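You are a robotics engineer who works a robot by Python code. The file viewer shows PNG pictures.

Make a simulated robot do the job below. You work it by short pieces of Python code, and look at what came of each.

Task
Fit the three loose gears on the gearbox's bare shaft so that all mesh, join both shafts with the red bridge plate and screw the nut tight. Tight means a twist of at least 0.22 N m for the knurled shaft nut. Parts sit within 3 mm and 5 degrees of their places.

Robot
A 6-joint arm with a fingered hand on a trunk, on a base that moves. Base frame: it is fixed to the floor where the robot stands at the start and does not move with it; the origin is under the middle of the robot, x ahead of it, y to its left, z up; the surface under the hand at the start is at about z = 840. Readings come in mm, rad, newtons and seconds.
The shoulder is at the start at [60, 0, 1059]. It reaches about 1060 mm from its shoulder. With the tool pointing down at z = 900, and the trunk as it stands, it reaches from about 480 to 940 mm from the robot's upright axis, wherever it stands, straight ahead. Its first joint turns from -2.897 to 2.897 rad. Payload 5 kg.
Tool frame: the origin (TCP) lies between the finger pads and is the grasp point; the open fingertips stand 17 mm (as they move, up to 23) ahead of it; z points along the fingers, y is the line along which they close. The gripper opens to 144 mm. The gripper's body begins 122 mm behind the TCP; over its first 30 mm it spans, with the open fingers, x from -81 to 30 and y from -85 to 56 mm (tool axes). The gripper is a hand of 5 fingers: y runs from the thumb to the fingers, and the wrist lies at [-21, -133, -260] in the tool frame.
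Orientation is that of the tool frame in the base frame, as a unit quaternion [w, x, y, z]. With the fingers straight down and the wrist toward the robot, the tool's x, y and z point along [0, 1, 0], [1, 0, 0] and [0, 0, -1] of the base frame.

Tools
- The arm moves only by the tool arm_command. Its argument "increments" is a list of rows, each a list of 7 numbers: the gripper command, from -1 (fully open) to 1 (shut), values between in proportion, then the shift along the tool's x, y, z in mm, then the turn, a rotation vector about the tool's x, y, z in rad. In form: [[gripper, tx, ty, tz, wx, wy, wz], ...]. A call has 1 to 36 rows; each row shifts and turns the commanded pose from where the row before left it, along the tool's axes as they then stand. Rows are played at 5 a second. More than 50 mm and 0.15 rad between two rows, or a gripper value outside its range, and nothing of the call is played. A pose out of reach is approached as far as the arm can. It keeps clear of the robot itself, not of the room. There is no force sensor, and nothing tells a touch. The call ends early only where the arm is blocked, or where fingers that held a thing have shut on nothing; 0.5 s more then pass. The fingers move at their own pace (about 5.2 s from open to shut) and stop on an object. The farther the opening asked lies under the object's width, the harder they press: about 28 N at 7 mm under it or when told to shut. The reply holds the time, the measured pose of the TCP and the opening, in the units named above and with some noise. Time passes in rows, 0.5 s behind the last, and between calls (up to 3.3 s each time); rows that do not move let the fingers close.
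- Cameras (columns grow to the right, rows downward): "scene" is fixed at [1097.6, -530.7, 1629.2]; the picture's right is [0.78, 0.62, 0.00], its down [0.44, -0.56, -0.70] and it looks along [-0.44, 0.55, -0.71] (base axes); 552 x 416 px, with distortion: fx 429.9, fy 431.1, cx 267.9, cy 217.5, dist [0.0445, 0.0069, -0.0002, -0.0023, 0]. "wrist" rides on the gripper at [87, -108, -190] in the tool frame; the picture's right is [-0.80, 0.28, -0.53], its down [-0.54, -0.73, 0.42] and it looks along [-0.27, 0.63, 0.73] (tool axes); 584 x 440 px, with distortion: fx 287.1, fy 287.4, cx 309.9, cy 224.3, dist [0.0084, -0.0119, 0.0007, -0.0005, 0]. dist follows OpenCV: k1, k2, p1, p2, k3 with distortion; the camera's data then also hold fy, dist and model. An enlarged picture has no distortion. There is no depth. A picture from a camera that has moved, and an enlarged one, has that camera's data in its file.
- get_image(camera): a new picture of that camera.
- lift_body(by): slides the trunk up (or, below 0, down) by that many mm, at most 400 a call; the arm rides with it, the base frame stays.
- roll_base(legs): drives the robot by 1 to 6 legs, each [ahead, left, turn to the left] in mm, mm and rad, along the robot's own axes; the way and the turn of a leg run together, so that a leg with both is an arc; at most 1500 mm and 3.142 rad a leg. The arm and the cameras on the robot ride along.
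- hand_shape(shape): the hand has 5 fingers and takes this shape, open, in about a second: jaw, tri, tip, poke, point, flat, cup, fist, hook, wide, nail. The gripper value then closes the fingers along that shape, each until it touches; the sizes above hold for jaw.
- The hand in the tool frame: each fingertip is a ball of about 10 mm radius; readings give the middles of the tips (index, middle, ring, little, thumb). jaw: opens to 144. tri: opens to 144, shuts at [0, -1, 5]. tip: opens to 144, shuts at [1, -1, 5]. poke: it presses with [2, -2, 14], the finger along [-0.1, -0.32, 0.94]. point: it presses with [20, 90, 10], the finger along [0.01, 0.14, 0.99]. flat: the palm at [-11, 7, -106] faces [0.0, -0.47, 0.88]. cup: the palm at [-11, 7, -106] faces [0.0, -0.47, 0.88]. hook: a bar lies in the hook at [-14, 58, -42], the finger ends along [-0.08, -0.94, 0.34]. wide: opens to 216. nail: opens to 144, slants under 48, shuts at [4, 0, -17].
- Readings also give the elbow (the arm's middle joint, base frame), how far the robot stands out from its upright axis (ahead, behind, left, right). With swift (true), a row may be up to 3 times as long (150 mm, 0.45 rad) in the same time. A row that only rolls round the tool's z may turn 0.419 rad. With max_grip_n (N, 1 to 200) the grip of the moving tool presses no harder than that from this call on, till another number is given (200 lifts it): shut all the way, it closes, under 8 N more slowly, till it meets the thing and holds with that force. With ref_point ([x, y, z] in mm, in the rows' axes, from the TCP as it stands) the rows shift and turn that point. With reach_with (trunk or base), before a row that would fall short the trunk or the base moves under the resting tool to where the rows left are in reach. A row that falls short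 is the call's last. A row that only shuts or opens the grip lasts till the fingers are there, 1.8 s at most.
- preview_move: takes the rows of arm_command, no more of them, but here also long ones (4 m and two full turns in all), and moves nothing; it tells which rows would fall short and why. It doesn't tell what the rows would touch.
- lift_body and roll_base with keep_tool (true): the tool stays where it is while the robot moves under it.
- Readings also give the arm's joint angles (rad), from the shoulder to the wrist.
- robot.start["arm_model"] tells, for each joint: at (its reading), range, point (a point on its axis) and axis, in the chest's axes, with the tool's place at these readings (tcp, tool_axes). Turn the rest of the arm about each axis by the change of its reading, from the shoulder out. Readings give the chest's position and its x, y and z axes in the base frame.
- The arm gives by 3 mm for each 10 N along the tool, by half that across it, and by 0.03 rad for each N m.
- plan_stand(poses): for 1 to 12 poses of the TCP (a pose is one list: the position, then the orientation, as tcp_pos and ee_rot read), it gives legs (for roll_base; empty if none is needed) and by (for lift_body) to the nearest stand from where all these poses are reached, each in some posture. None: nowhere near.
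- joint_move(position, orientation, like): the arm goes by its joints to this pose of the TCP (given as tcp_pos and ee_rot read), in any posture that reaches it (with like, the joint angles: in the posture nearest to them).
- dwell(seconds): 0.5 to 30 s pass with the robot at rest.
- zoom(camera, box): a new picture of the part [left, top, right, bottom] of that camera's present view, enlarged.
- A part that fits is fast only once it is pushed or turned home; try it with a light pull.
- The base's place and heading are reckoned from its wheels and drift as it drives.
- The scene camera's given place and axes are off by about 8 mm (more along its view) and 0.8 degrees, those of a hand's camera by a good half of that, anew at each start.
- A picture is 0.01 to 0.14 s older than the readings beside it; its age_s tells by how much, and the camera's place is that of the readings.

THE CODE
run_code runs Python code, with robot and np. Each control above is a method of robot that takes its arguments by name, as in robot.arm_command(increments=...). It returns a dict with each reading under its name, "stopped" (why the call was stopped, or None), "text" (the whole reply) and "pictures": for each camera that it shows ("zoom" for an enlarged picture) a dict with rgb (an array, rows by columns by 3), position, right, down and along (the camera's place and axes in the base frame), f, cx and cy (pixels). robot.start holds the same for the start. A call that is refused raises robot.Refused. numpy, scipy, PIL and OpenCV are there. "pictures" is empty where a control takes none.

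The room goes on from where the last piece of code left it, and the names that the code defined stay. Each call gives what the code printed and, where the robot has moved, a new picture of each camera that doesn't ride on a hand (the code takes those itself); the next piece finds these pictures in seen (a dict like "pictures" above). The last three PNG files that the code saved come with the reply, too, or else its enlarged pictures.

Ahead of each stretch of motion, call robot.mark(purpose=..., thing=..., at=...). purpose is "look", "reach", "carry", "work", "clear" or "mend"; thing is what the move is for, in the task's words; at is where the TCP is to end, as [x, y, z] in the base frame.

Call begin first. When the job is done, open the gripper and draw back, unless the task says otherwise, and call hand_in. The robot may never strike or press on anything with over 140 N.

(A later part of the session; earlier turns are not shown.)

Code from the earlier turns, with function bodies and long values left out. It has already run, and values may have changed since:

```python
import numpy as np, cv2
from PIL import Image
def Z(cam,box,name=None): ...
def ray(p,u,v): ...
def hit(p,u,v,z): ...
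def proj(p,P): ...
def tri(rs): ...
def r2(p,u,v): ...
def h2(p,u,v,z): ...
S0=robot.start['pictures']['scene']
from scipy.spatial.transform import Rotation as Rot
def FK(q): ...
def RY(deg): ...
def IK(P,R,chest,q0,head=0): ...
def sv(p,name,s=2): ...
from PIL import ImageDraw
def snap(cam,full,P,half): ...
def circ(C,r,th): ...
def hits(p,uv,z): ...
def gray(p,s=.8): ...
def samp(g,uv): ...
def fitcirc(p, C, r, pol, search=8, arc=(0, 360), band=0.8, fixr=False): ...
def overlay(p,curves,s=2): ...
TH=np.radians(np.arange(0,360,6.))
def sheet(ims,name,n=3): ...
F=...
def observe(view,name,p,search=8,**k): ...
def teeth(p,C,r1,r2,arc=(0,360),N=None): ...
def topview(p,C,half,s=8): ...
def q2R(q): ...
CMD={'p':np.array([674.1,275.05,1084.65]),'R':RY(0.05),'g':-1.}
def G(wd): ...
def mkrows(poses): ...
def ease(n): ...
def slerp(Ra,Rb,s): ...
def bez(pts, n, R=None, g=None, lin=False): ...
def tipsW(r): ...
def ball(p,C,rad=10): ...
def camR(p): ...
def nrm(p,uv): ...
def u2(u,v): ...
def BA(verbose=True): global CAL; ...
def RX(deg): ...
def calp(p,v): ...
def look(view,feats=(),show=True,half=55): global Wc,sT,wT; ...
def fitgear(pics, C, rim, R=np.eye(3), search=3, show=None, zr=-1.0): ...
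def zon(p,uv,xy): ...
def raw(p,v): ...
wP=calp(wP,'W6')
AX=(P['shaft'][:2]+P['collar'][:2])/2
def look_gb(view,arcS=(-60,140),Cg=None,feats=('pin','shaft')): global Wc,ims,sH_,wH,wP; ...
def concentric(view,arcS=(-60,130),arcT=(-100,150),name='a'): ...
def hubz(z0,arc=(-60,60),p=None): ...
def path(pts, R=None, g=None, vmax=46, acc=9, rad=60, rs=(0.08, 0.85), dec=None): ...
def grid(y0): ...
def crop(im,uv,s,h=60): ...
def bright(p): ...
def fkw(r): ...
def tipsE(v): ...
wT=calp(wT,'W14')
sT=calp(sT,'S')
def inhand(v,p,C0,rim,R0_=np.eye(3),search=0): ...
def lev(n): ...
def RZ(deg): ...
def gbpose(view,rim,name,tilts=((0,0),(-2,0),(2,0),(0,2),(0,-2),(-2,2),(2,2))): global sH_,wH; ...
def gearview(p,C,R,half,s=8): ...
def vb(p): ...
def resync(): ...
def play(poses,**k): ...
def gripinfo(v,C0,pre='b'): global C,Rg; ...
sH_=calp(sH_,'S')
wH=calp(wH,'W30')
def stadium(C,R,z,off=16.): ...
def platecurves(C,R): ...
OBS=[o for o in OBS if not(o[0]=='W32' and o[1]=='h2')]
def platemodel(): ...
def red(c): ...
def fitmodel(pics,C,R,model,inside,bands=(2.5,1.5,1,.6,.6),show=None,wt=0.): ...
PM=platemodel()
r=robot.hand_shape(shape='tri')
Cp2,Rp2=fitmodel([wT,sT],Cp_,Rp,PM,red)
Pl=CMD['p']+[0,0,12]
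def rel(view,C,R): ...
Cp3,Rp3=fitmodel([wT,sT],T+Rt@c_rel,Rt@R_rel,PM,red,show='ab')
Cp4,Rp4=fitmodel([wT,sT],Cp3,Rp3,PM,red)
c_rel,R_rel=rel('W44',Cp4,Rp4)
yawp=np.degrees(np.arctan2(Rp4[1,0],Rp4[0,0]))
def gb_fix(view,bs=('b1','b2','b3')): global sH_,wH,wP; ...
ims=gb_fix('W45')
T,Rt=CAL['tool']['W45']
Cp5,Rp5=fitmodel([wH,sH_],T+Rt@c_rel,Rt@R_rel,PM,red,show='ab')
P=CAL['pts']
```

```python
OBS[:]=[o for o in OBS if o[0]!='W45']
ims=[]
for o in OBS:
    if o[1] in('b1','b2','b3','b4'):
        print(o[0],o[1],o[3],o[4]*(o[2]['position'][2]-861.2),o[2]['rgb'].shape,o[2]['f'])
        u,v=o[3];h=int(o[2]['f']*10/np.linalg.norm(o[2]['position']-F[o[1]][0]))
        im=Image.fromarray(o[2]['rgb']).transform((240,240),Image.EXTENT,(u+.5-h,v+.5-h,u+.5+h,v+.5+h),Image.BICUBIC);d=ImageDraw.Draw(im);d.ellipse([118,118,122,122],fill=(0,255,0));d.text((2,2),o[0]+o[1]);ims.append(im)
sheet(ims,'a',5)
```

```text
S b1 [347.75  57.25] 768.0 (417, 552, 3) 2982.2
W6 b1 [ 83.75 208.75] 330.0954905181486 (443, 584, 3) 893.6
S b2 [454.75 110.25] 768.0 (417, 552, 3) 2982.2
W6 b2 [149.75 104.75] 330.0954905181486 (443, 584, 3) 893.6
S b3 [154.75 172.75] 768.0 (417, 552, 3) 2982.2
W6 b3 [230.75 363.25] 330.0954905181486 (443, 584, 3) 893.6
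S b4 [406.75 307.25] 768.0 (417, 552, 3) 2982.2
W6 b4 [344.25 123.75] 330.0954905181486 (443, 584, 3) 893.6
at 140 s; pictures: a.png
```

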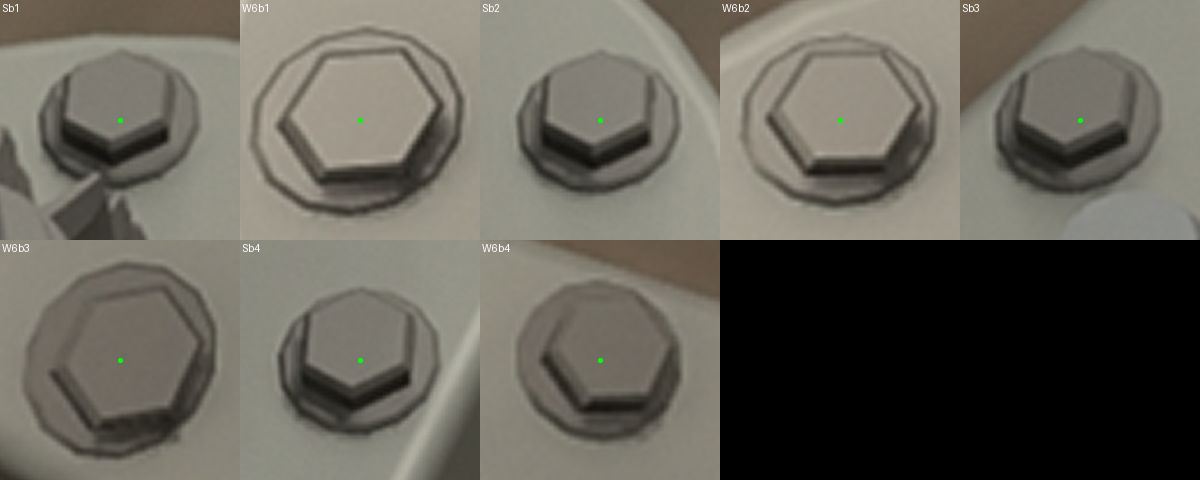

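```python
for n in('b1','b2','b3','b4'):F[n]=(F[n][0],6.5,-1)
def onz(p,uv,z):
    d=(uv[0]-p['cx'])/p['f']*np.array(p['right'])+(uv[1]-p['cy'])/p['f']*np.array(p['down'])+np.array(p['along']);return p['position']+d*(z-p['position'][2])/d[2]
for i,o in enumerate(OBS):
    if o[1] in('b1','b2','b3','b4'):
        p=o[2];C0=onz(p,o[3],861.2);C,r_,e=fitcirc(p,C0,6.5,-1,0,band=.6);print(o[0],o[1],C-C0,round(r_,2),round(e,3));OBS[i]=(o[0],o[1],p,proj(p,C)[0],o[4])
ims=gb_fix('W45');sheet(ims,'c')
T,Rt=CAL['tool']['W45']
Cp5,Rp5=fitmodel([wH,sH_],Cp5,Rp5,PM,red,show='ab')
print(rel('W45',Cp5,Rp5)[0])
P=CAL['pts']
for s,n in((-1,'shaft'),(1,'pin')):
    print(n,P[n],'top',Cp5+Rp5@[0,s*28.75,0]-P[n],'bottom',Cp5+Rp5@[0,s*28.75,-8]-P[n])
print([P[n] for n in('b1','b2','b3','b4')])
cs=[circ(np.r_[P['pin'][:2],z],rr,TH) for z,rr in((910,10),(910,6),(920.8,4.5))]+[circ(np.r_[P['shaft'][:2],z],rr,TH) for z,rr in((910,10),(910,6),(909.3,16),(929.9,4.95))]
overlay(bright(wH),cs).save('a.png');overlay(bright(sH_),cs).save('b.png')
```

```text
S b1 [ 0.07 -0.11  0.  ] 6.59 0.063
W6 b1 [-0.13  0.03  0.  ] 6.57 0.049
S b2 [ 0.2  -0.32  0.  ] 6.61 0.065
W6 b2 [-0.07 -0.04  0.  ] 6.61 0.048
S b3 [ 0.04 -0.17  0.  ] 6.61 0.056
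W6 b3 [ 0.06 -0.08  0.  ] 6.51 0.043
S b4 [ 0.11 -0.12  0.  ] 6.61 0.043
W6 b4 [-0.12 -0.01  0.  ] 6.54 0.05
W45 b1 [ 666.86 -174.34  861.18] 6.5 0.046
W45 b2 [ 706.27 -168.65  861.28] 6.54 0.052
W45 b3 [ 650.58 -241.34  860.89] 6.5 0.05
tool est [ 698.81 -240.14  957.7 ] [-0.68 -0.24  0.42]
pose [ 695.42 -241.43  942.92] tilt [ 0.75 -0.1 ] yaw 7.14 res 0.039 [160, 117]
[-1.42 -3.33 14.78]
shaft [ 700.4  -270.1   929.92] top [-1.41  0.14 12.63] bottom [-1.39  0.25  4.63]
pin [ 692.19 -213.08  920.84] top [-0.34  0.17 22.45] bottom [-0.33  0.28 14.45]
[array([ 666.03, -171.11,  860.93]), array([ 705.64, -165.41,  860.94]), array([ 649.41, -238.23,  860.91]), array([ 740.53, -225.07,  860.98])]
at 140 s; pictures: c.png, a.png, b.png
```

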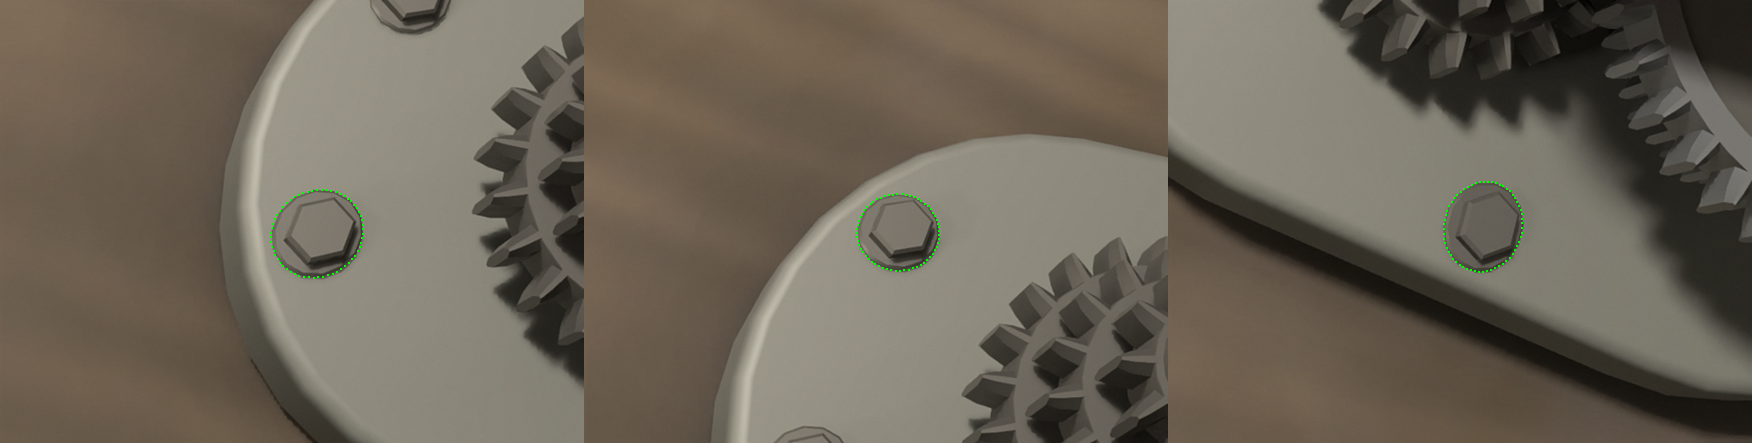

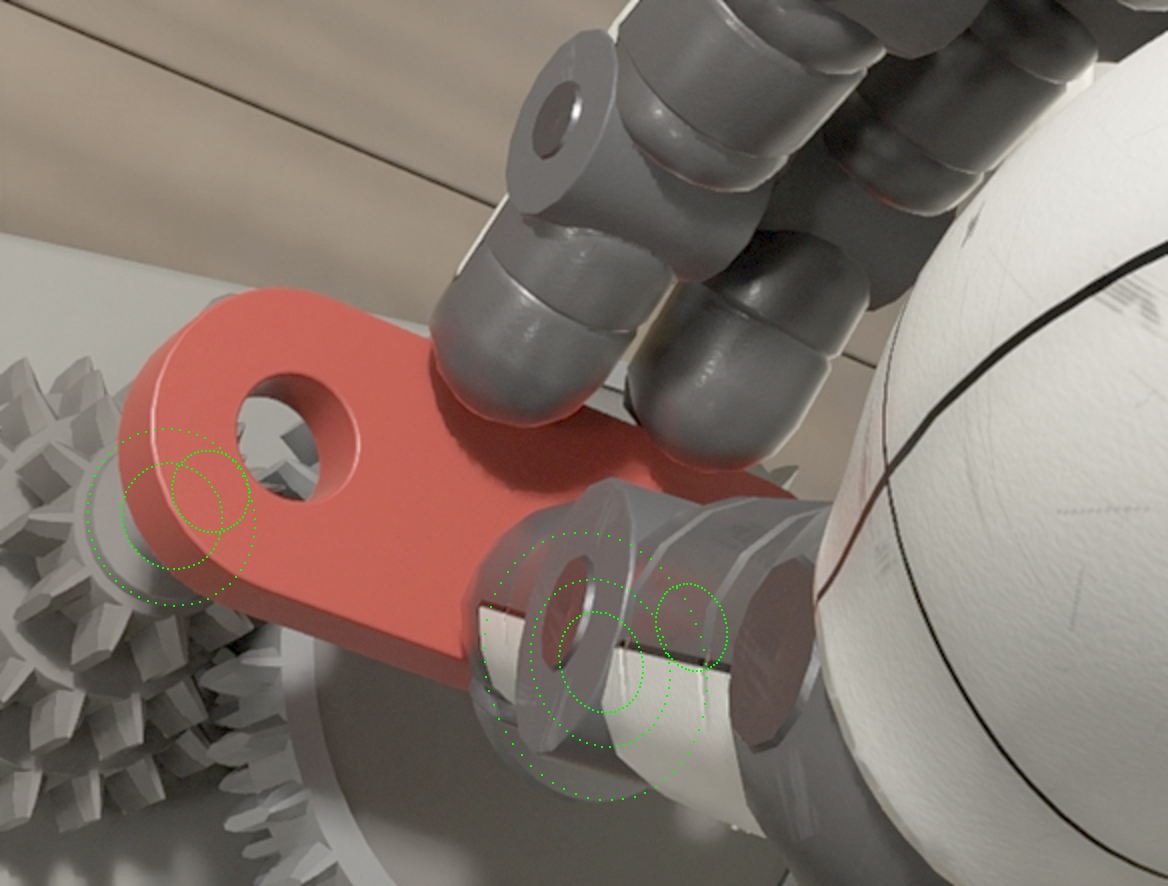

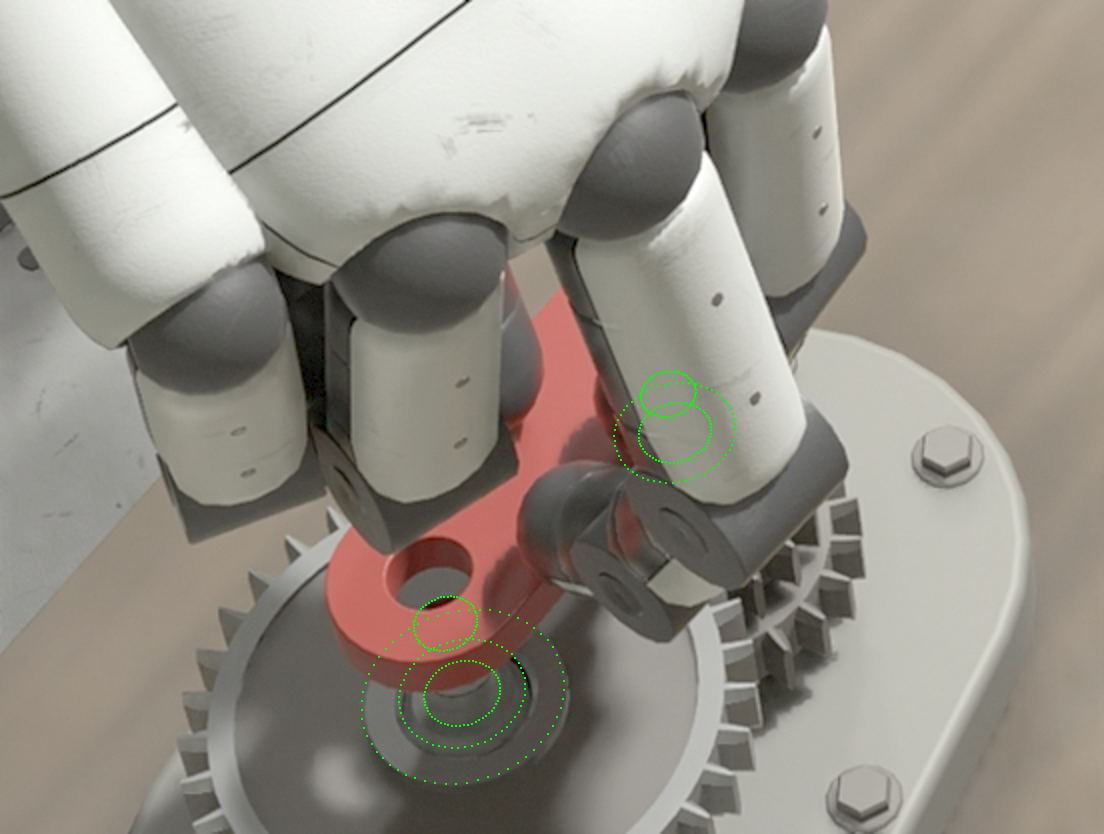

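```python
P=CAL['pts'];mid=(P['pin']+P['shaft'])/2;dv=P['pin']-P['shaft'];yaw_t=np.degrees(np.arctan2(-dv[0],dv[1]))
Rdes=Rot.from_euler('z',yaw_t,degrees=True).as_matrix()
def tool_for(C,R,ztop,k=1):
    dR=Rot.from_rotvec(Rot.from_matrix(Rdes@R.T).as_rotvec()*[k,k,1]).as_matrix();return np.r_[mid[:2],ztop]+dR@(CMD['p']-C),dR@CMD['R']
p1,R1=tool_for(Cp5,Rp5,939.8,.7);print(p1,p1-CMD['p'])
ps=[((CMD['p']+p1)/2,slerp(CMD['R'],R1,.6),1.),(p1,R1,1.)]+[(p1-[0,0,d],R1,1.) for d in (1.2,2.6,4.2,5.8,7.2,8.0)]
c_rel,R_rel=rel('W45',Cp5,Rp5)
play(ps)
look_gb('W46');gb_fix('W46')
T,Rt=CAL['tool']['W46']
Cp6,Rp6=fitmodel([wH,sH_],T+Rt@c_rel,Rt@R_rel,PM,red,show='ab')
print(rel('W46',Cp6,Rp6)[0])
P=CAL['pts']
for s,n in((-1,'shaft'),(1,'pin')):
    print(n,P[n],'top',Cp6+Rp6@[0,s*28.75,0]-P[n],'bottom',Cp6+Rp6@[0,s*28.75,-8]-P[n])
```

```text
[ 700.35 -239.85  954.14] [ 0.86  0.05 -3.14]
stopped None t 142.0 tcp [700.0, -240.0, 947.6] err [-0.35 -0.15  1.46] rot err deg [ 0.04 -0.05 -0.16] w 6.4
 tips [[11.4, 10.2, 5.4], [-12.1, 18.2, 5.6], [-3.9, -15.4, 4.4]] q [0.852, 0.363, 0.0, 1.723, 0.511, 0.838, -1.534] chest [150.5, 148.3, 1059.7]
W46 b1 [ 667.98 -173.61  861.18] 6.5 0.059
W46 b2 [ 707.31 -167.96  861.28] 6.55 0.054
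W46 b3 [ 651.76 -240.42  860.89] 6.47 0.048
tool est [ 699.78 -239.99  946.56] [-0.57 -0.14  0.42]
pose [ 696.47 -241.5   931.72] tilt [0.26 0.03] yaw 8.39 res 0.045 [166, 115]
[-1.46 -3.27 14.85]
shaft [ 700.45 -270.13  929.94] top [0.21 0.19 1.64] bottom [ 0.21  0.22 -6.36]
pin [ 692.24 -213.11  920.86] top [ 0.04  0.06 10.99] bottom [0.03 0.09 2.99]
at 142 s; pictures: scene, a.png, b.png
```

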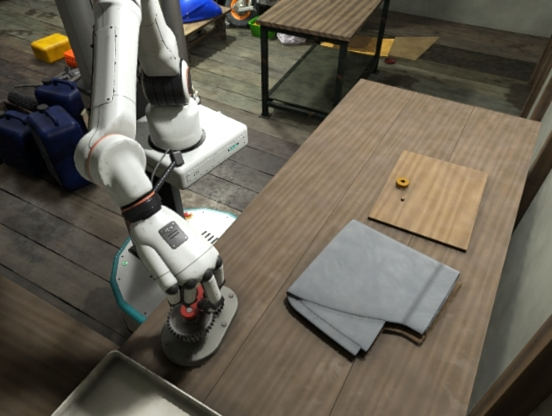

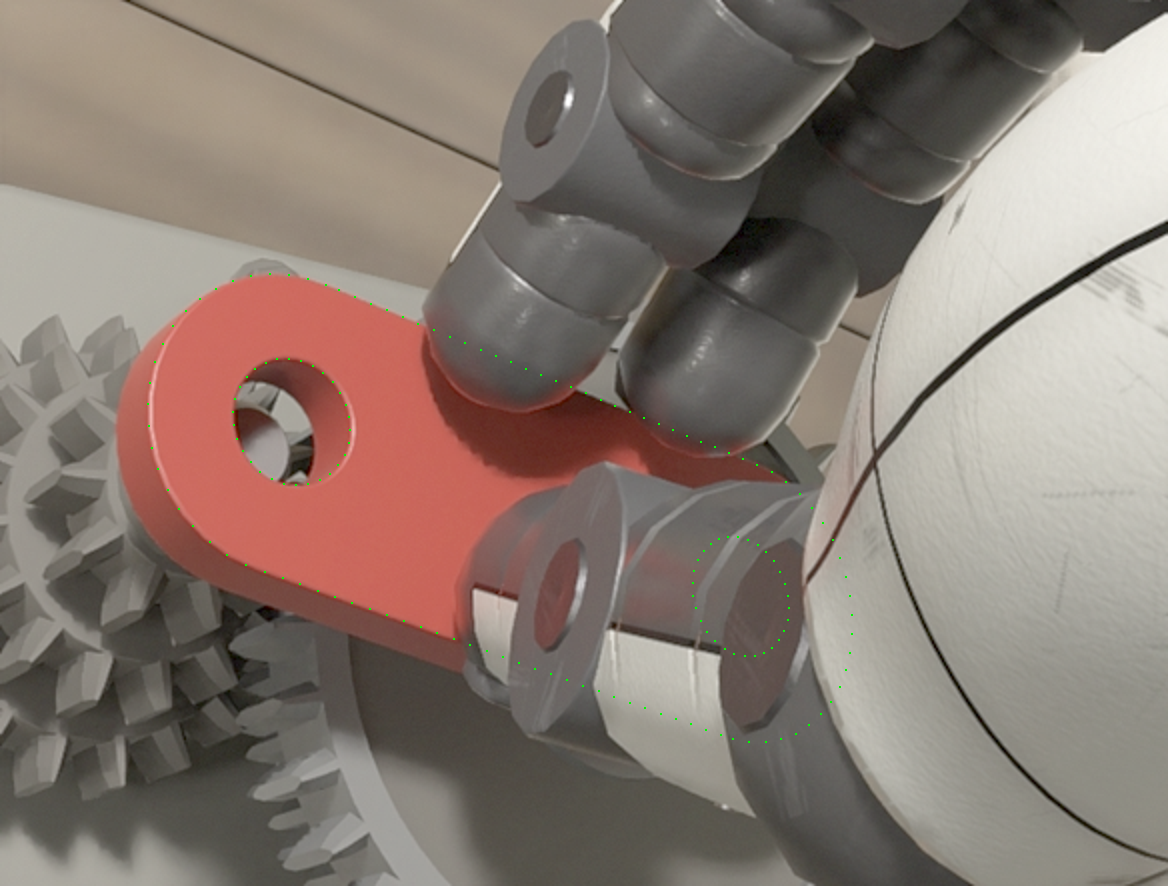

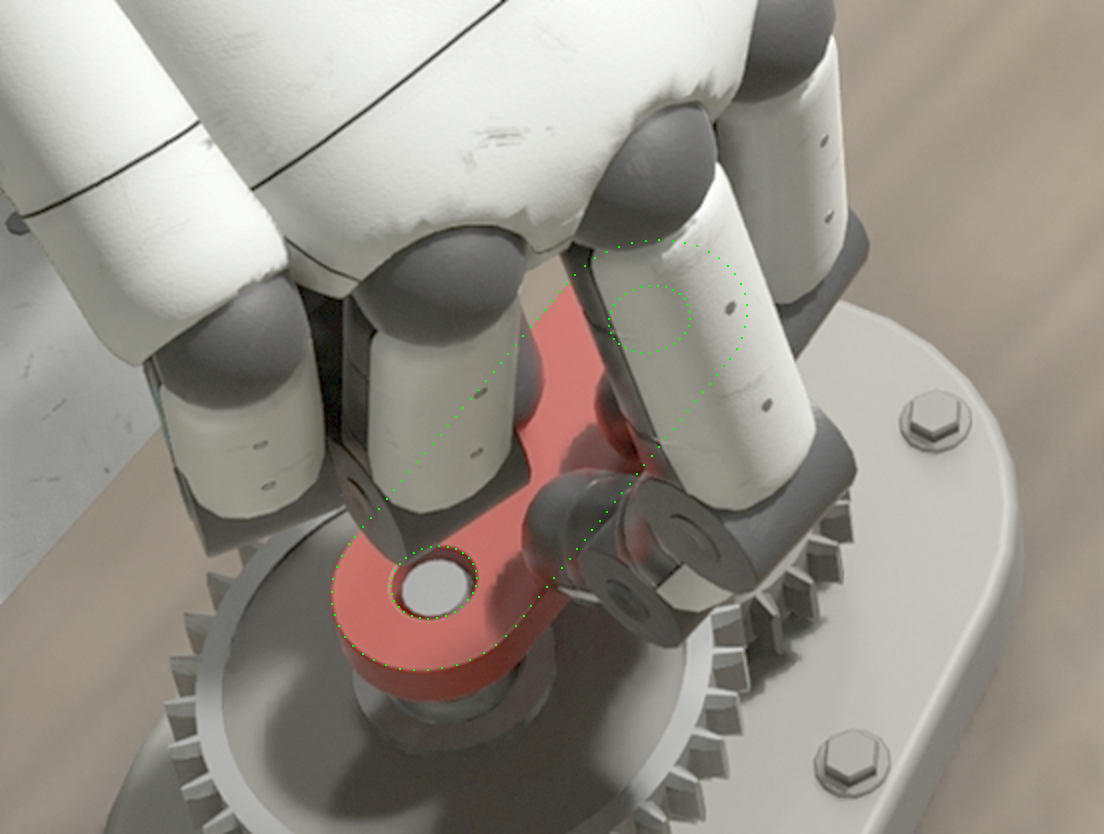

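```python
p1,R1=tool_for(Cp6,Rp6,916.6,.5)
c_rel,R_rel=rel('W46',Cp6,Rp6)
play(path([p1],R1,vmax=2.2,acc=1.2,rs=(0,.3)))
look_gb('W47');gb_fix('W47')
T,Rt=CAL['tool']['W47']
Cp7,Rp7=fitmodel([wH,sH_],T+Rt@c_rel,Rt@R_rel,PM,red,show='ab')
print(rel('W47',Cp7,Rp7)[0])
P=CAL['pts']
for s,n in((-1,'shaft'),(1,'pin')):
    print(n,P[n],'top',Cp7+Rp7@[0,s*28.75,0]-P[n],'bottom',Cp7+Rp7@[0,s*28.75,-8]-P[n])
sN=calp(snap('scene',S0,P['nut'],20),'S');
u,v=proj(sN,P['nut'])[0];Image.fromarray(bright(sN)['rgb']).transform((1000,800),Image.EXTENT,(u-75,v-50,u+75,v+70),Image.BICUBIC).save('c.png')
```

```text
stopped None t 144.0 tcp [699.6, -240.4, 932.9] err [-0.57 -0.48  1.88] rot err deg [ 0.09 -0.12  0.03] w 6.4
 tips [[11.4, 10.2, 5.4], [-12.1, 18.2, 5.6], [-3.9, -15.4, 4.4]] q [0.853, 0.379, 0.0, 1.737, 0.543, 0.812, -1.559] chest [150.2, 148.5, 1059.8]
W47 b1 [ 668.14 -173.58  861.18] 6.49 0.053
W47 b2 [ 707.42 -167.92  861.28] 6.54 0.051
W47 b3 [ 651.92 -240.28  860.89] 6.48 0.05
tool est [ 699.94 -240.2   932.98] [-0.23 -0.28  1.96]
pose [ 696.38 -241.64  918.59] tilt [0.18 0.04] yaw 8.33 res 0.067 [160, 89]
[-1.38 -3.54 14.4 ]
shaft [ 700.47 -270.16  929.78] top [  0.08   0.07 -11.28] bottom [  0.07   0.1  -19.28]
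pin [ 692.25 -213.12  920.69] top [-0.04 -0.07 -2.  ] bottom [ -0.05  -0.05 -10.  ]
at 144 s; pictures: scene, a.png, b.png, c.png
```

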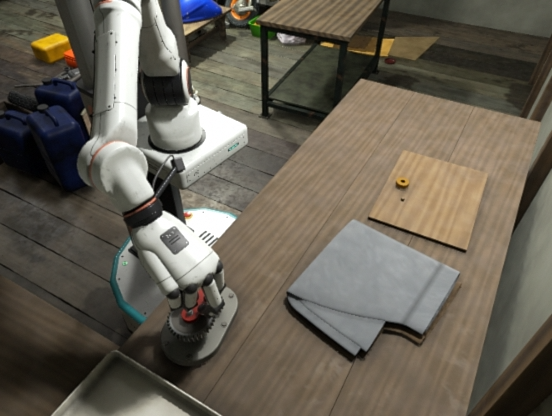

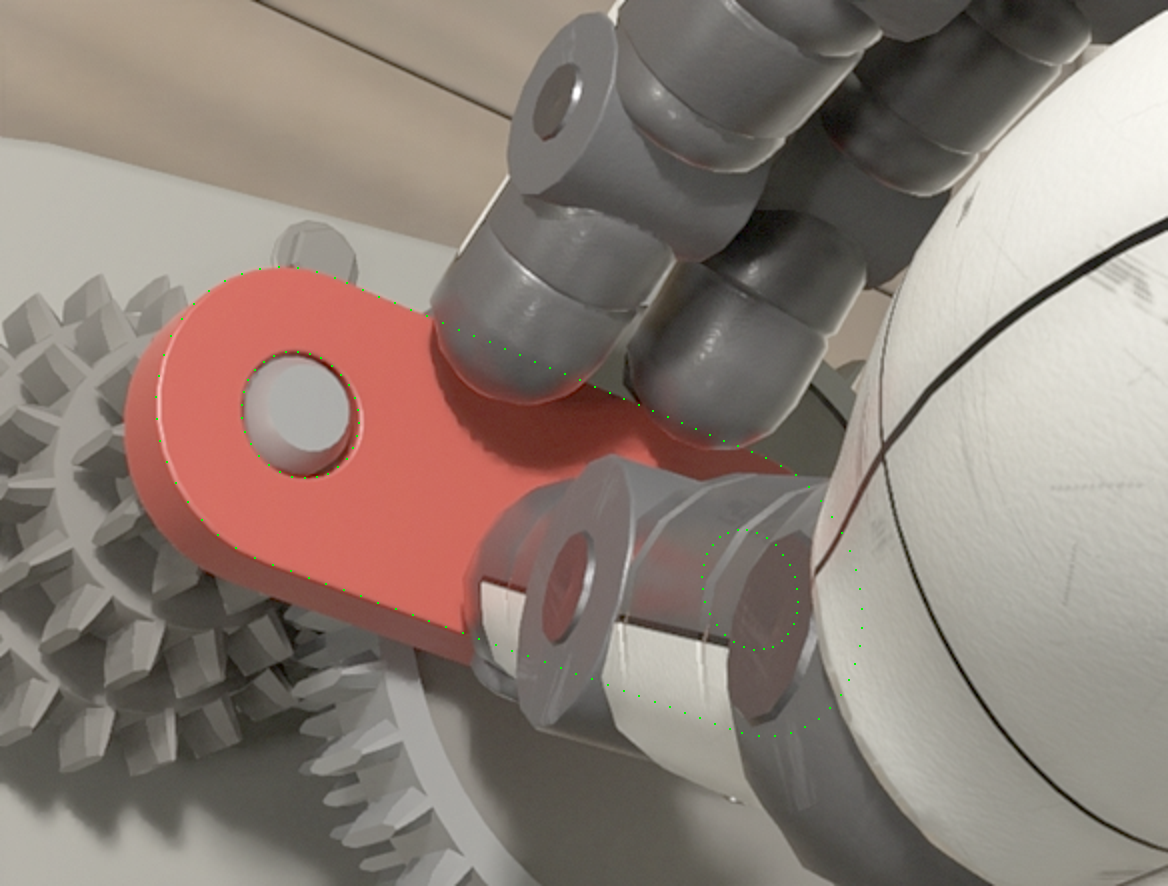

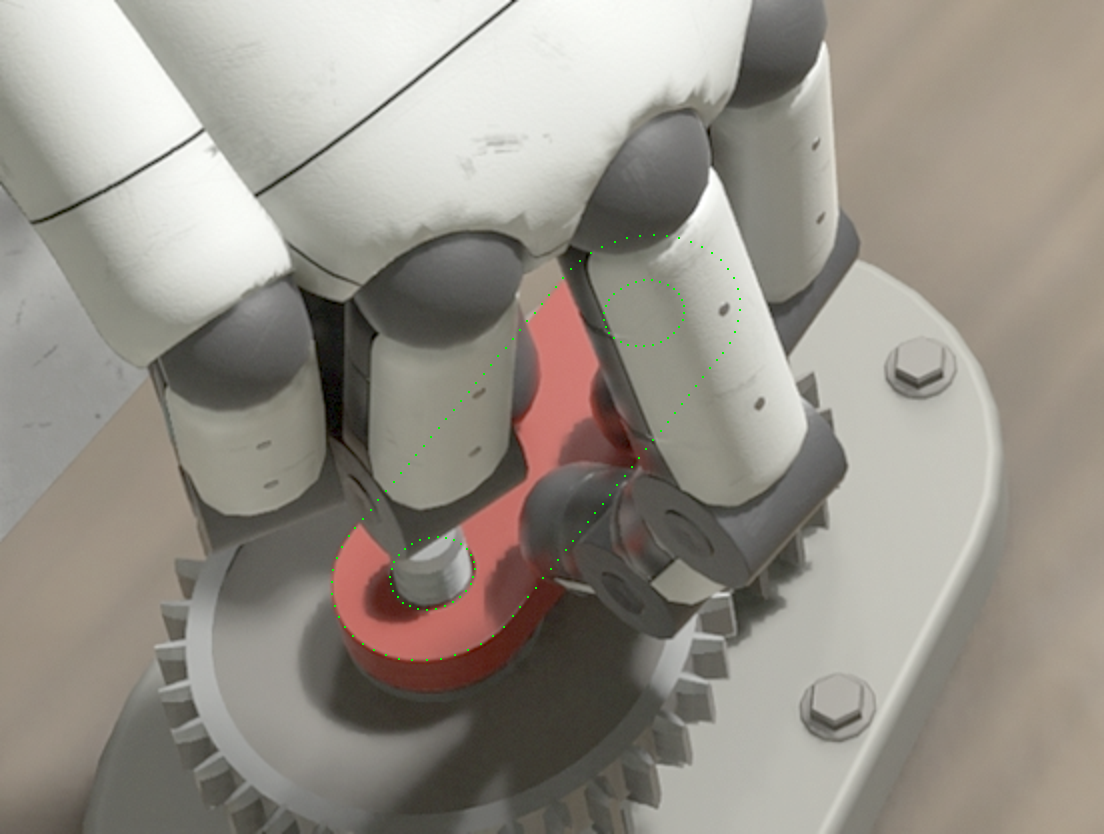

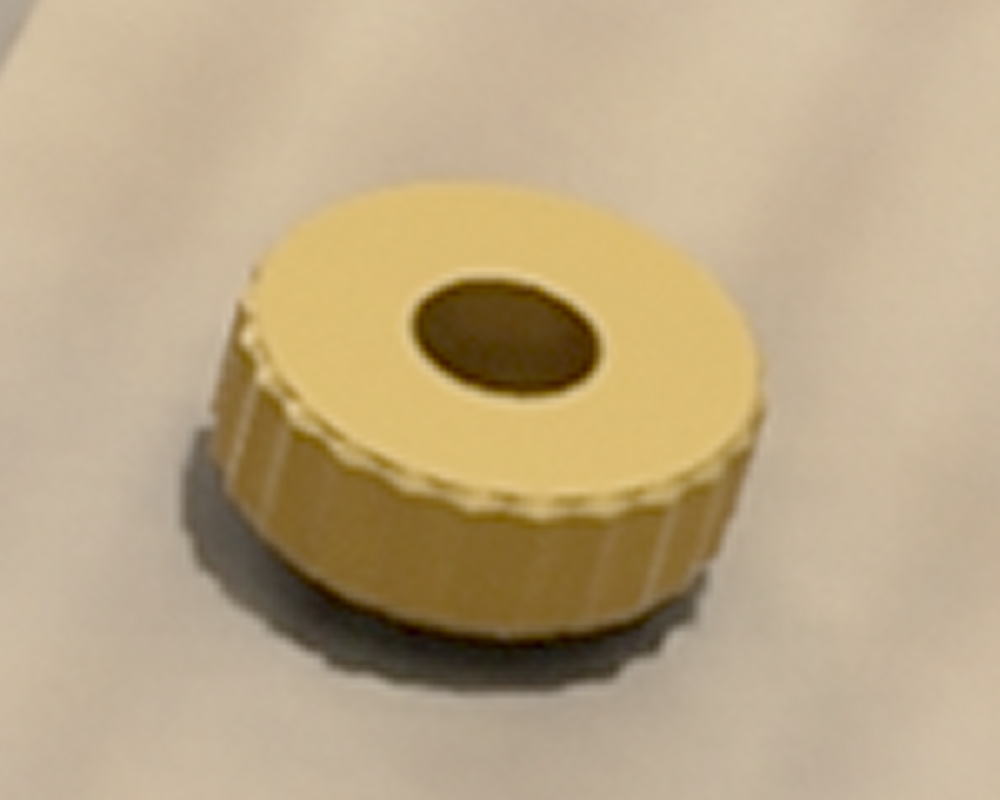

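```python
PLZ=918.6
Rn=RY(22);NUT=CAL['pts']['nut'].copy()
Pn=np.r_[NUT[:2],869.3]-Rn[:,1]*1.5-np.array([-.6,-.3,0.1])
robot.mark(purpose='clear',thing='red bridge plate',at=[float(x) for x in CMD['p']+[0,0,3]])
p0=CMD['p'].copy()
play([(p0+[0,0,d],CMD['R'],G(52)) for d in (.5,1.5,3)])
robot.mark(purpose='reach',thing='knurled shaft nut',at=[float(x) for x in Pn])
ps=path([CMD['p']+[0,0,38],Pn+[0,0,50],Pn],Rn,G(52),vmax=44,acc=8,dec=5,rad=[(22,70),(120,32)],rs=(.08,.85))
print(len(ps))
play(ps)
look('W48',feats=('nut',),half=45)
sv(bright(wT),'a',2); sv(bright(sT),'b',2);print(tipsE('W48'),CAL['pts']['nut'])
sG=calp(snap('scene',S0,[696,-245,910],60),'S');Cp8,Rp8=fitmodel([sG],Cp7,Rp7,PM,red,show='c')
```

```text
stopped None t 145.7 tcp [699.7, -240.3, 933.1] err [-0.47 -0.38 -0.92] rot err deg [0.09 0.04 0.2 ] w 52.8
 tips [[11.5, 35.5, 5.1], [-12.5, 35.6, 5.1], [0.0, -38.1, 4.2]] q [0.852, 0.379, 0.0, 1.735, 0.539, 0.813, -1.557] chest [150.4, 148.4, 1059.7]
24
stopped None t 151.4 tcp [826.1, 394.2, 870.3] err [ 0.01 -0.23  1.1 ] rot err deg [-0.25  0.03 -0.4 ] w 52.9
 tips [[11.5, 35.5, 5.1], [-12.5, 35.6, 5.1], [0.0, -38.1, 4.2]] q [-0.337, 0.445, 0.0, 1.815, 0.016, 0.274, -0.187] chest [152.2, 150.3, 1058.5]
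W48 nut [828.39 394.46 869.09] 6.28 0.015
tool est [825.88 393.9  869.14] [-0.2  -0.53 -0.06]
[[854.64 417.65 863.92]
 [863.58 395.37 864.03]
 [790.46 379.83 865.01]] [826.89 394.73 868.93]
pose [ 698.25 -242.33  920.77] tilt [-0.36  0.29] yaw 8.31 res 0.048 [291]
at 151 s; pictures: scene, a.png, b.png, c.png
```

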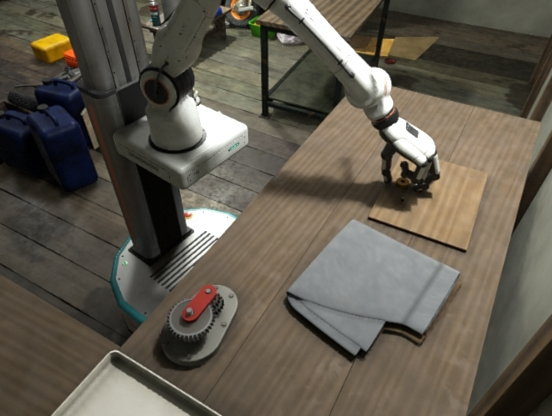

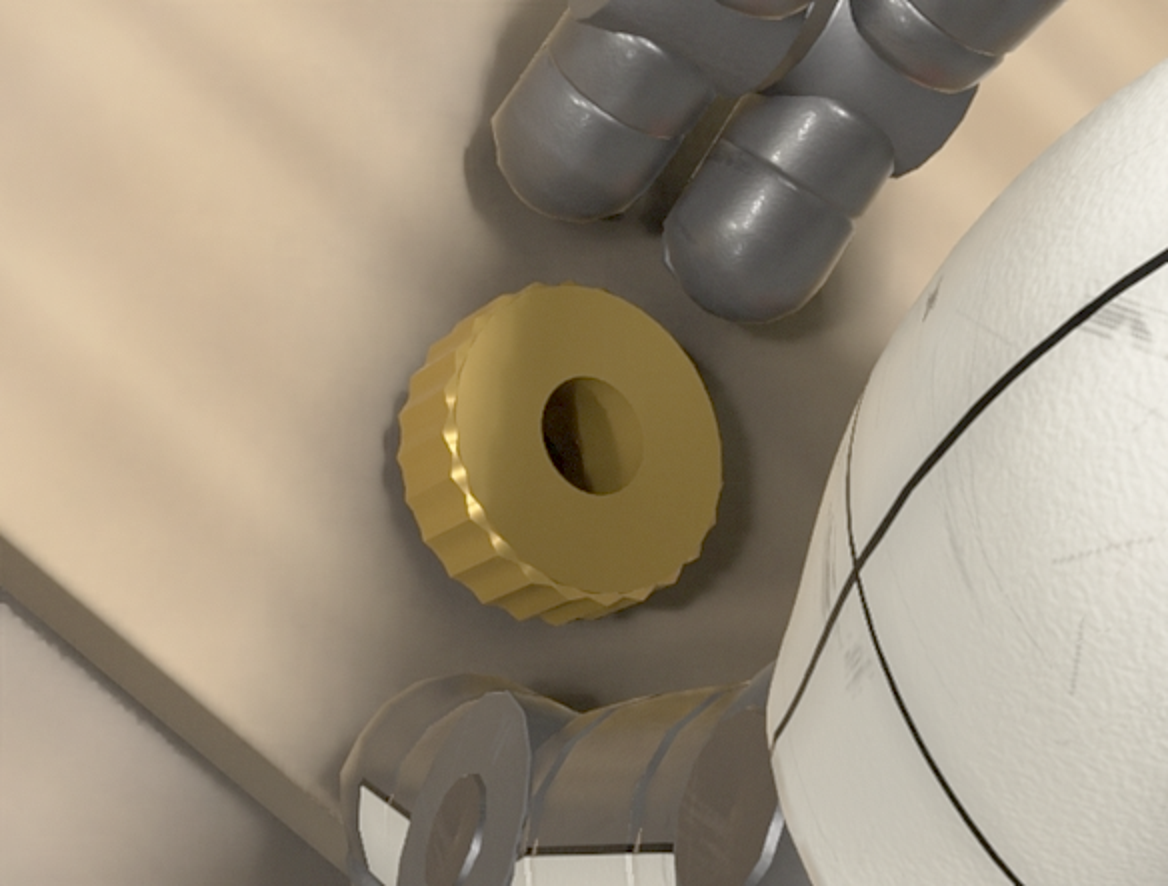

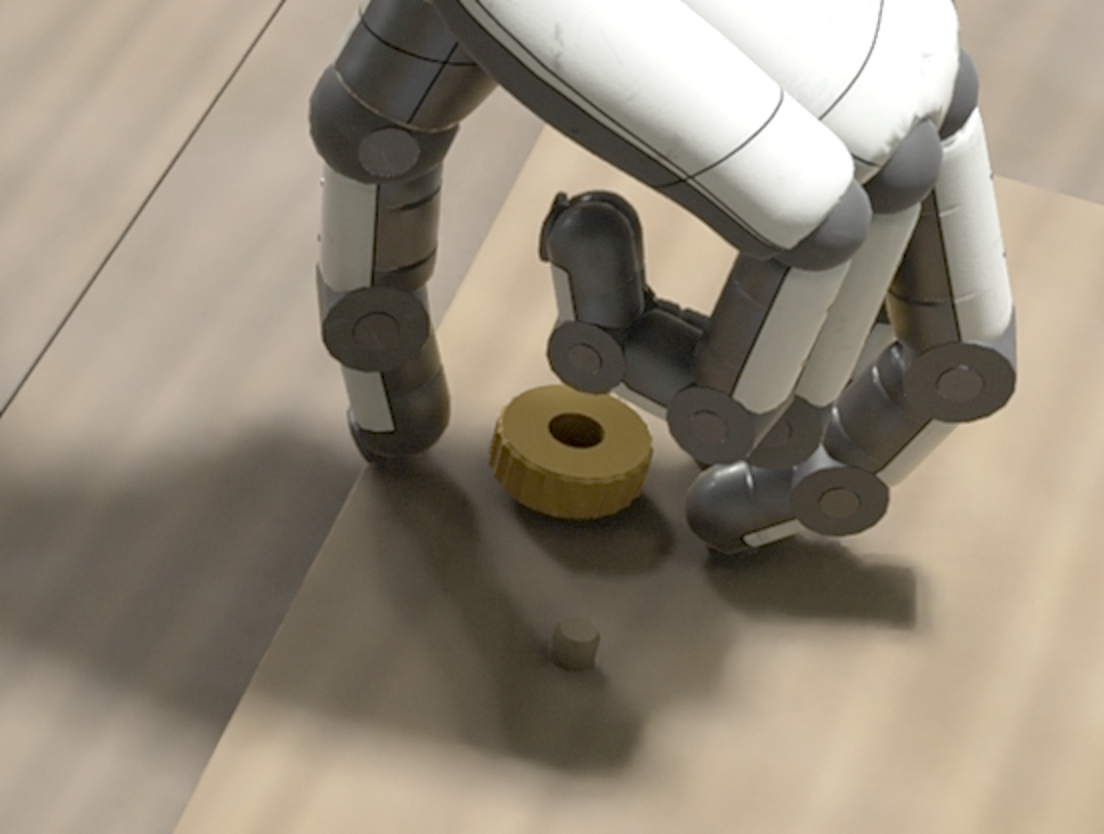

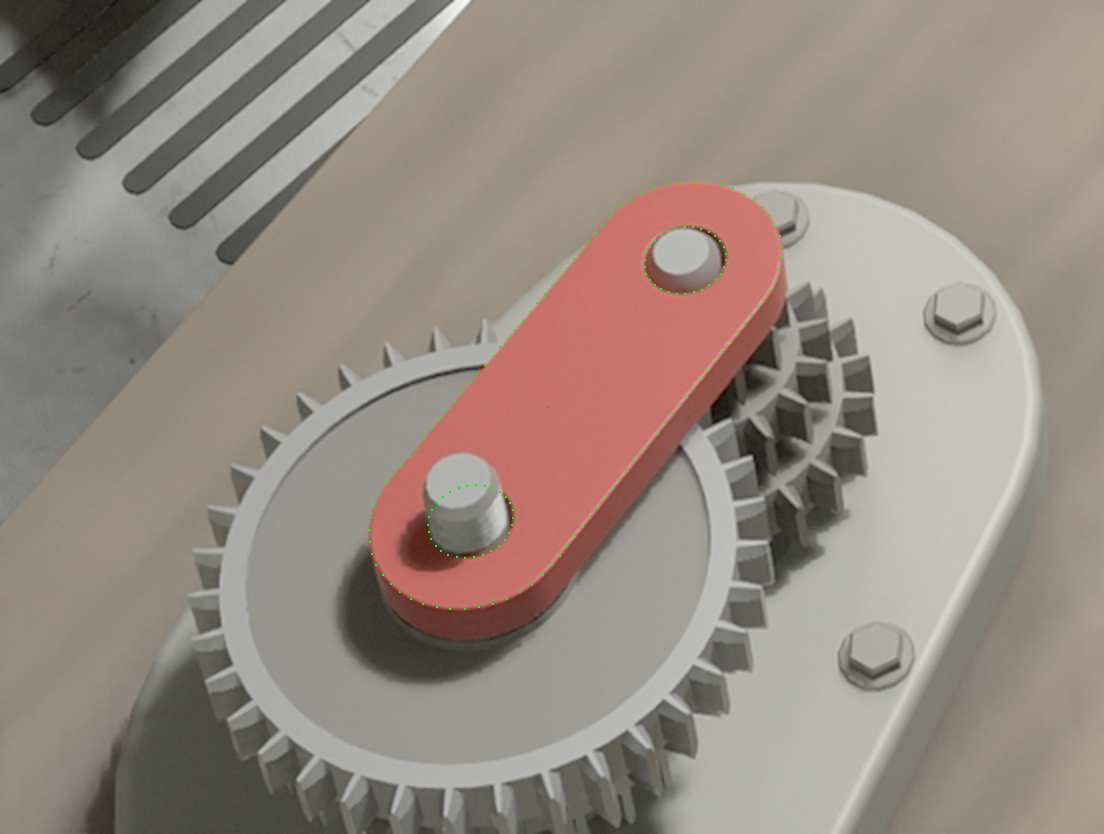

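```python
NUT=CAL['pts']['nut'].copy()
print(fitcirc(wT,NUT,16.9,1,0,arc=(-100,20)),fitcirc(sT,NUT,16.9,1,0,arc=(-150,10),band=.5))
robot.mark(purpose='carry',thing='knurled shaft nut',at=[700.,-270.,945.])
play([(CMD['p'],CMD['R'],1.)]*2,max_grip_n=20)
play(path([CMD['p']+[0,0,14]],vmax=5,acc=2))
look('W49',half=45)
sv(bright(wT),'a',2); sv(bright(sT),'b',2);print(tipsE('W49'))
for j in robot.start['arm_model']['joints'] if isinstance(robot.start['arm_model'],dict) and 'joints' in robot.start['arm_model'] else [robot.start['arm_model']]:print(j)
```

```text
(array([826.73, 394.85, 868.93]), np.float64(16.569312444018987), np.float64(0.03473371037171091)) (array([826.86, 394.94, 868.93]), np.float64(16.641245839128718), np.float64(0.051793943419415456))
stopped None t 153.7 tcp [827.4, 393.5, 870.1] err [ 1.31 -0.93  0.9 ] rot err deg [-0.35  0.1  -0.4 ] w 23.0
 tips [[13.2, 20.5, 6.1], [-12.6, 21.7, 5.2], [0.0, -22.5, 4.3]] q [-0.337, 0.447, 0.0, 1.812, 0.01, 0.279, -0.183] chest [152.2, 150.3, 1058.5]
stopped None t 155.2 tcp [825.8, 393.6, 883.4] err [-0.29 -0.83  0.2 ] rot err deg [-0.35  0.1  -0.4 ] w 22.8
 tips [[12.1, 20.6, 5.6], [-13.6, 20.9, 5.0], [0.0, -22.5, 4.3]] q [-0.337, 0.424, 0.0, 1.806, -0.003, 0.309, -0.185] chest [152.3, 150.3, 1058.5]
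tool est [825.78 393.95 883.54] [-0.3  -0.48  0.34]
[[840.46 412.76 877.82]
 [850.22 388.99 878.55]
 [804.87 385.62 879.3 ]]
{'at': [-0.30089, -0.28309, 0.0, 2.10696, -0.49236, 0.82955, 0.23702], 'range': [[-2.86234, 2.86234], [-1.46608, 2.05949], [0.0, 0.0], [0.03491, 2.56563], [-2.86234, 2.86234], [-2.86234, 2.86234], [-3.00197, 3.00197]], 'point': [[59.7, -0.5, -171.4], [59.6, -0.7, 0.3], [31.3, -9.5, 102.1], [1.0, -19.0, 350.8], [131.7, 21.6, 355.9], [389.7, 101.7, 286.2], [431.9, 101.7, 230.3]], 'axis': [[0.0004, 0.0006, -1.0], [-0.2964, 0.9551, 0.0005], [0.0, 0.0, 0.0], [-0.2964, 0.9551, 0.0005], [0.9247, 0.2872, -0.2499], [0.1386, 0.8423, -0.521], [0.602, 0.0009, -0.7985]], 'slides': [False, False, False, False, False, False, False], 'tcp': [523.1, 123.3, 26.0], 'tool_axes': [[-0.0002, 1.0, 0.001], [1.0, 0.0002, 0.0002], [0.0002, 0.001, -1.0]]}
at 155 s; pictures: scene, a.png, b.png
```

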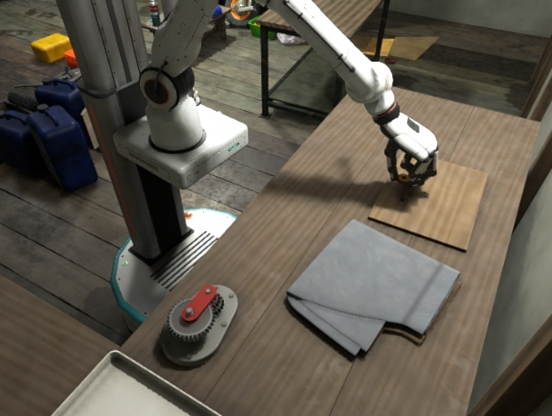

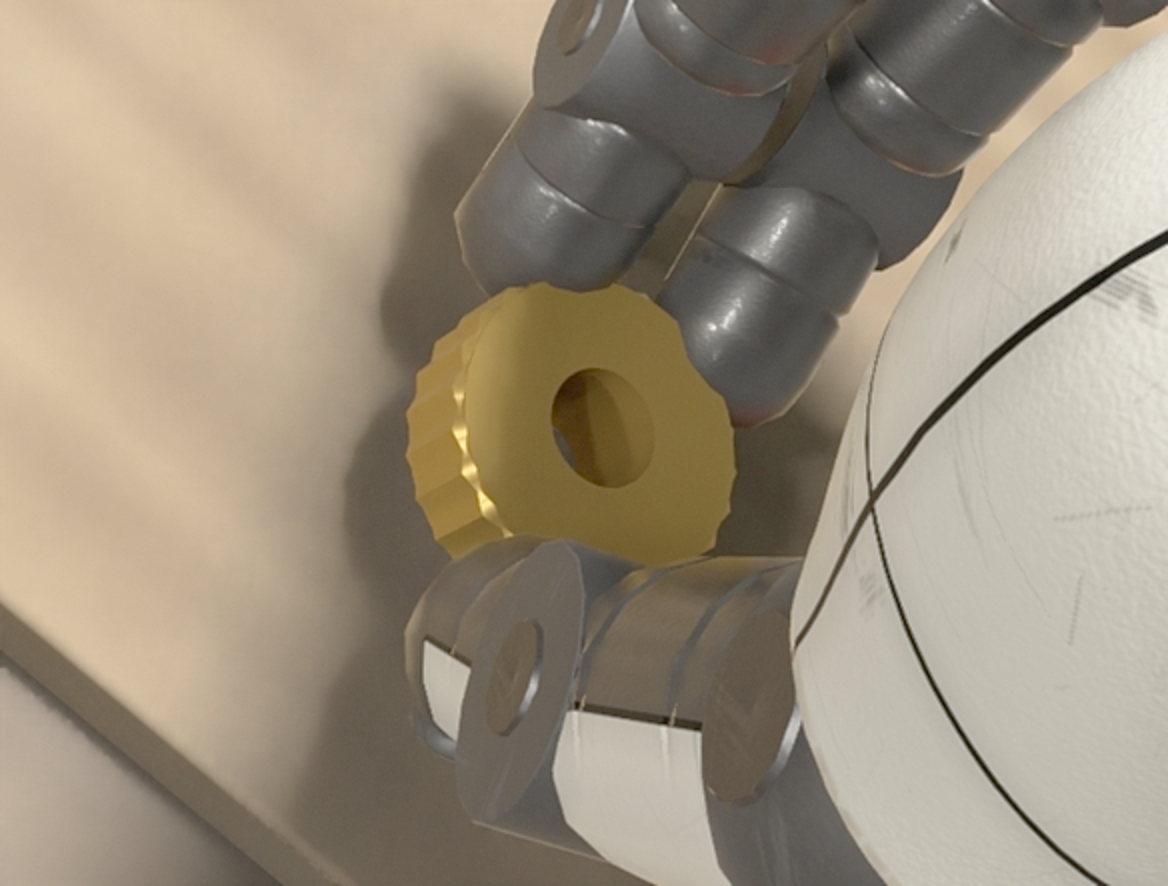

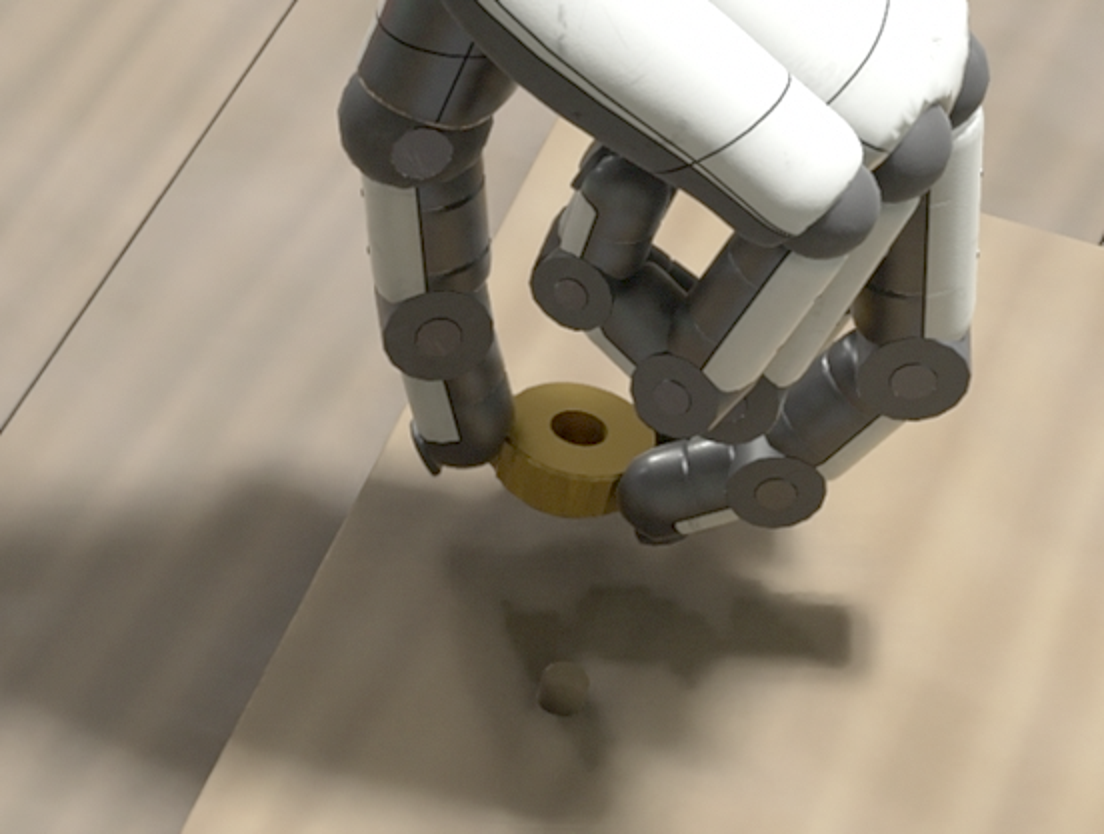

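```python
th=np.linspace(0,2*np.pi,90,endpoint=False);U=np.c_[np.cos(th),np.sin(th),0*th]
NM=(np.r_[U*6.28,U*16.6],np.r_[-U,U])
gold=lambda c:(c[...,0]>1.5*c[...,2])
T,Rt=CAL['tool']['W49']
C0=NUT+[0,0,14.3]
Cw,rw,_=fitcirc(wT,C0,6.28,-1,3);Cs,rs_,_=fitcirc(sT,C0,6.28,-1,3);print(Cw,rw,Cs,rs_)
def tri2(pairs):
    A=np.zeros((3,3));b=np.zeros(3)
    for o,X in pairs:
        d=(X-o)/np.linalg.norm(X-o);M=np.eye(3)-np.outer(d,d);A+=M;b+=M@o
    return np.linalg.solve(A,b)
Cn=tri2([(wT['position'],Cw),(sT['position'],Cs)]);print(Cn,Rt.T@(Cn-T))
Cn1,Rn1=fitmodel([wT,sT],Cn,np.eye(3),NM,gold,bands=(.8,.6,.5),show='ab')
print(rel('W49',Cn1,Rn1)[0])
w2=calp(snap('wrist',Wc,Cn1,22),'W49')
overlay(bright(w2),[Cn1+(U*6.28+[0,0,z])@Rn1.T for z in(0,-16)]+[Cn1+(U*16.6)@Rn1.T,Cn1+(U*18+[0,0,-1])@Rn1.T,Cn1+(U*18+[0,0,-12])@Rn1.T]).save('c.png')
chest=np.array(r['chest position']);q0=[0.853,0.379,0,1.737,0.543,0.812,-1.559]
for rng_ in (range(0,91,10),range(0,-201,-20)):
    q=q0
    for y in rng_:
        q,e=IK([700.4,-270.1,938],RY(y),chest,q);print(y,q.round(2),round(e,1))
```

```text
[827.15 394.6  883.23] 6.325394053182489 [827.8  393.25 883.23] 6.133307653281987
[827.58 394.37 882.44] [-0.27  1.83  1.09]
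pose [827.68 394.42 882.49] tilt [-2.02  0.15] yaw 0.14 res 0.068 [152, 92]
[-0.25  1.94  1.04]
0 [ 0.89  0.45  0.    1.63  0.5   0.9  -1.59] 0.0
10 [ 0.91  0.5   0.    1.54  0.45  1.06 -1.78] 0.0
20 [ 0.92  0.57  0.    1.44  0.39  1.23 -1.95] 0.0
30 [ 0.92  0.63  0.    1.33  0.3   1.4  -2.12] 0.0
40 [ 0.92  0.7   0.    1.22  0.21  1.57 -2.28] 0.0
50 [ 0.91  0.78  0.    1.09  0.1   1.75 -2.45] 0.0
60 [ 0.89  0.86  0.    0.95 -0.03  1.94 -2.64] 0.0
70 [ 0.87  0.95  0.    0.8  -0.19  2.14 -2.84] 0.0
80 [ 0.84  0.98  0.    0.74 -0.3   2.25 -3.  ] 12.2
90 [ 0.8   0.91  0.    0.86 -0.31  2.13 -3.  ] 49.5
0 [ 0.89  0.45  0.    1.63  0.5   0.9  -1.59] 0.0
-20 [ 0.84  0.36  0.    1.76  0.45  0.6  -1.09] 0.0
-40 [ 0.75  0.31  0.    1.83 -0.01  0.42 -0.24] 0.0
-60 [ 0.66  0.31  0.    1.83 -0.67  0.53  0.67] 0.0
-80 [ 0.58  0.36  0.    1.76 -0.96  0.81  1.11] 0.0
-100 [ 0.53  0.45  0.    1.62 -1.06  1.14  1.32] 0.0
-120 [ 0.5   0.57  0.    1.44 -1.12  1.47  1.44] 0.0
-140 [ 0.5   0.71  0.    1.21 -1.17  1.81  1.5 ] 0.0
-160 [ 0.53  0.87  0.    0.95 -1.26  2.19  1.51] 0.0
-180 [ 0.57  1.05  0.    0.62 -1.51  2.69  1.37] 0.0
-200 [ 0.62  1.07  0.    0.58 -1.49  2.86  1.53] 18.1
at 155 s; pictures: a.png, b.png, c.png
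```

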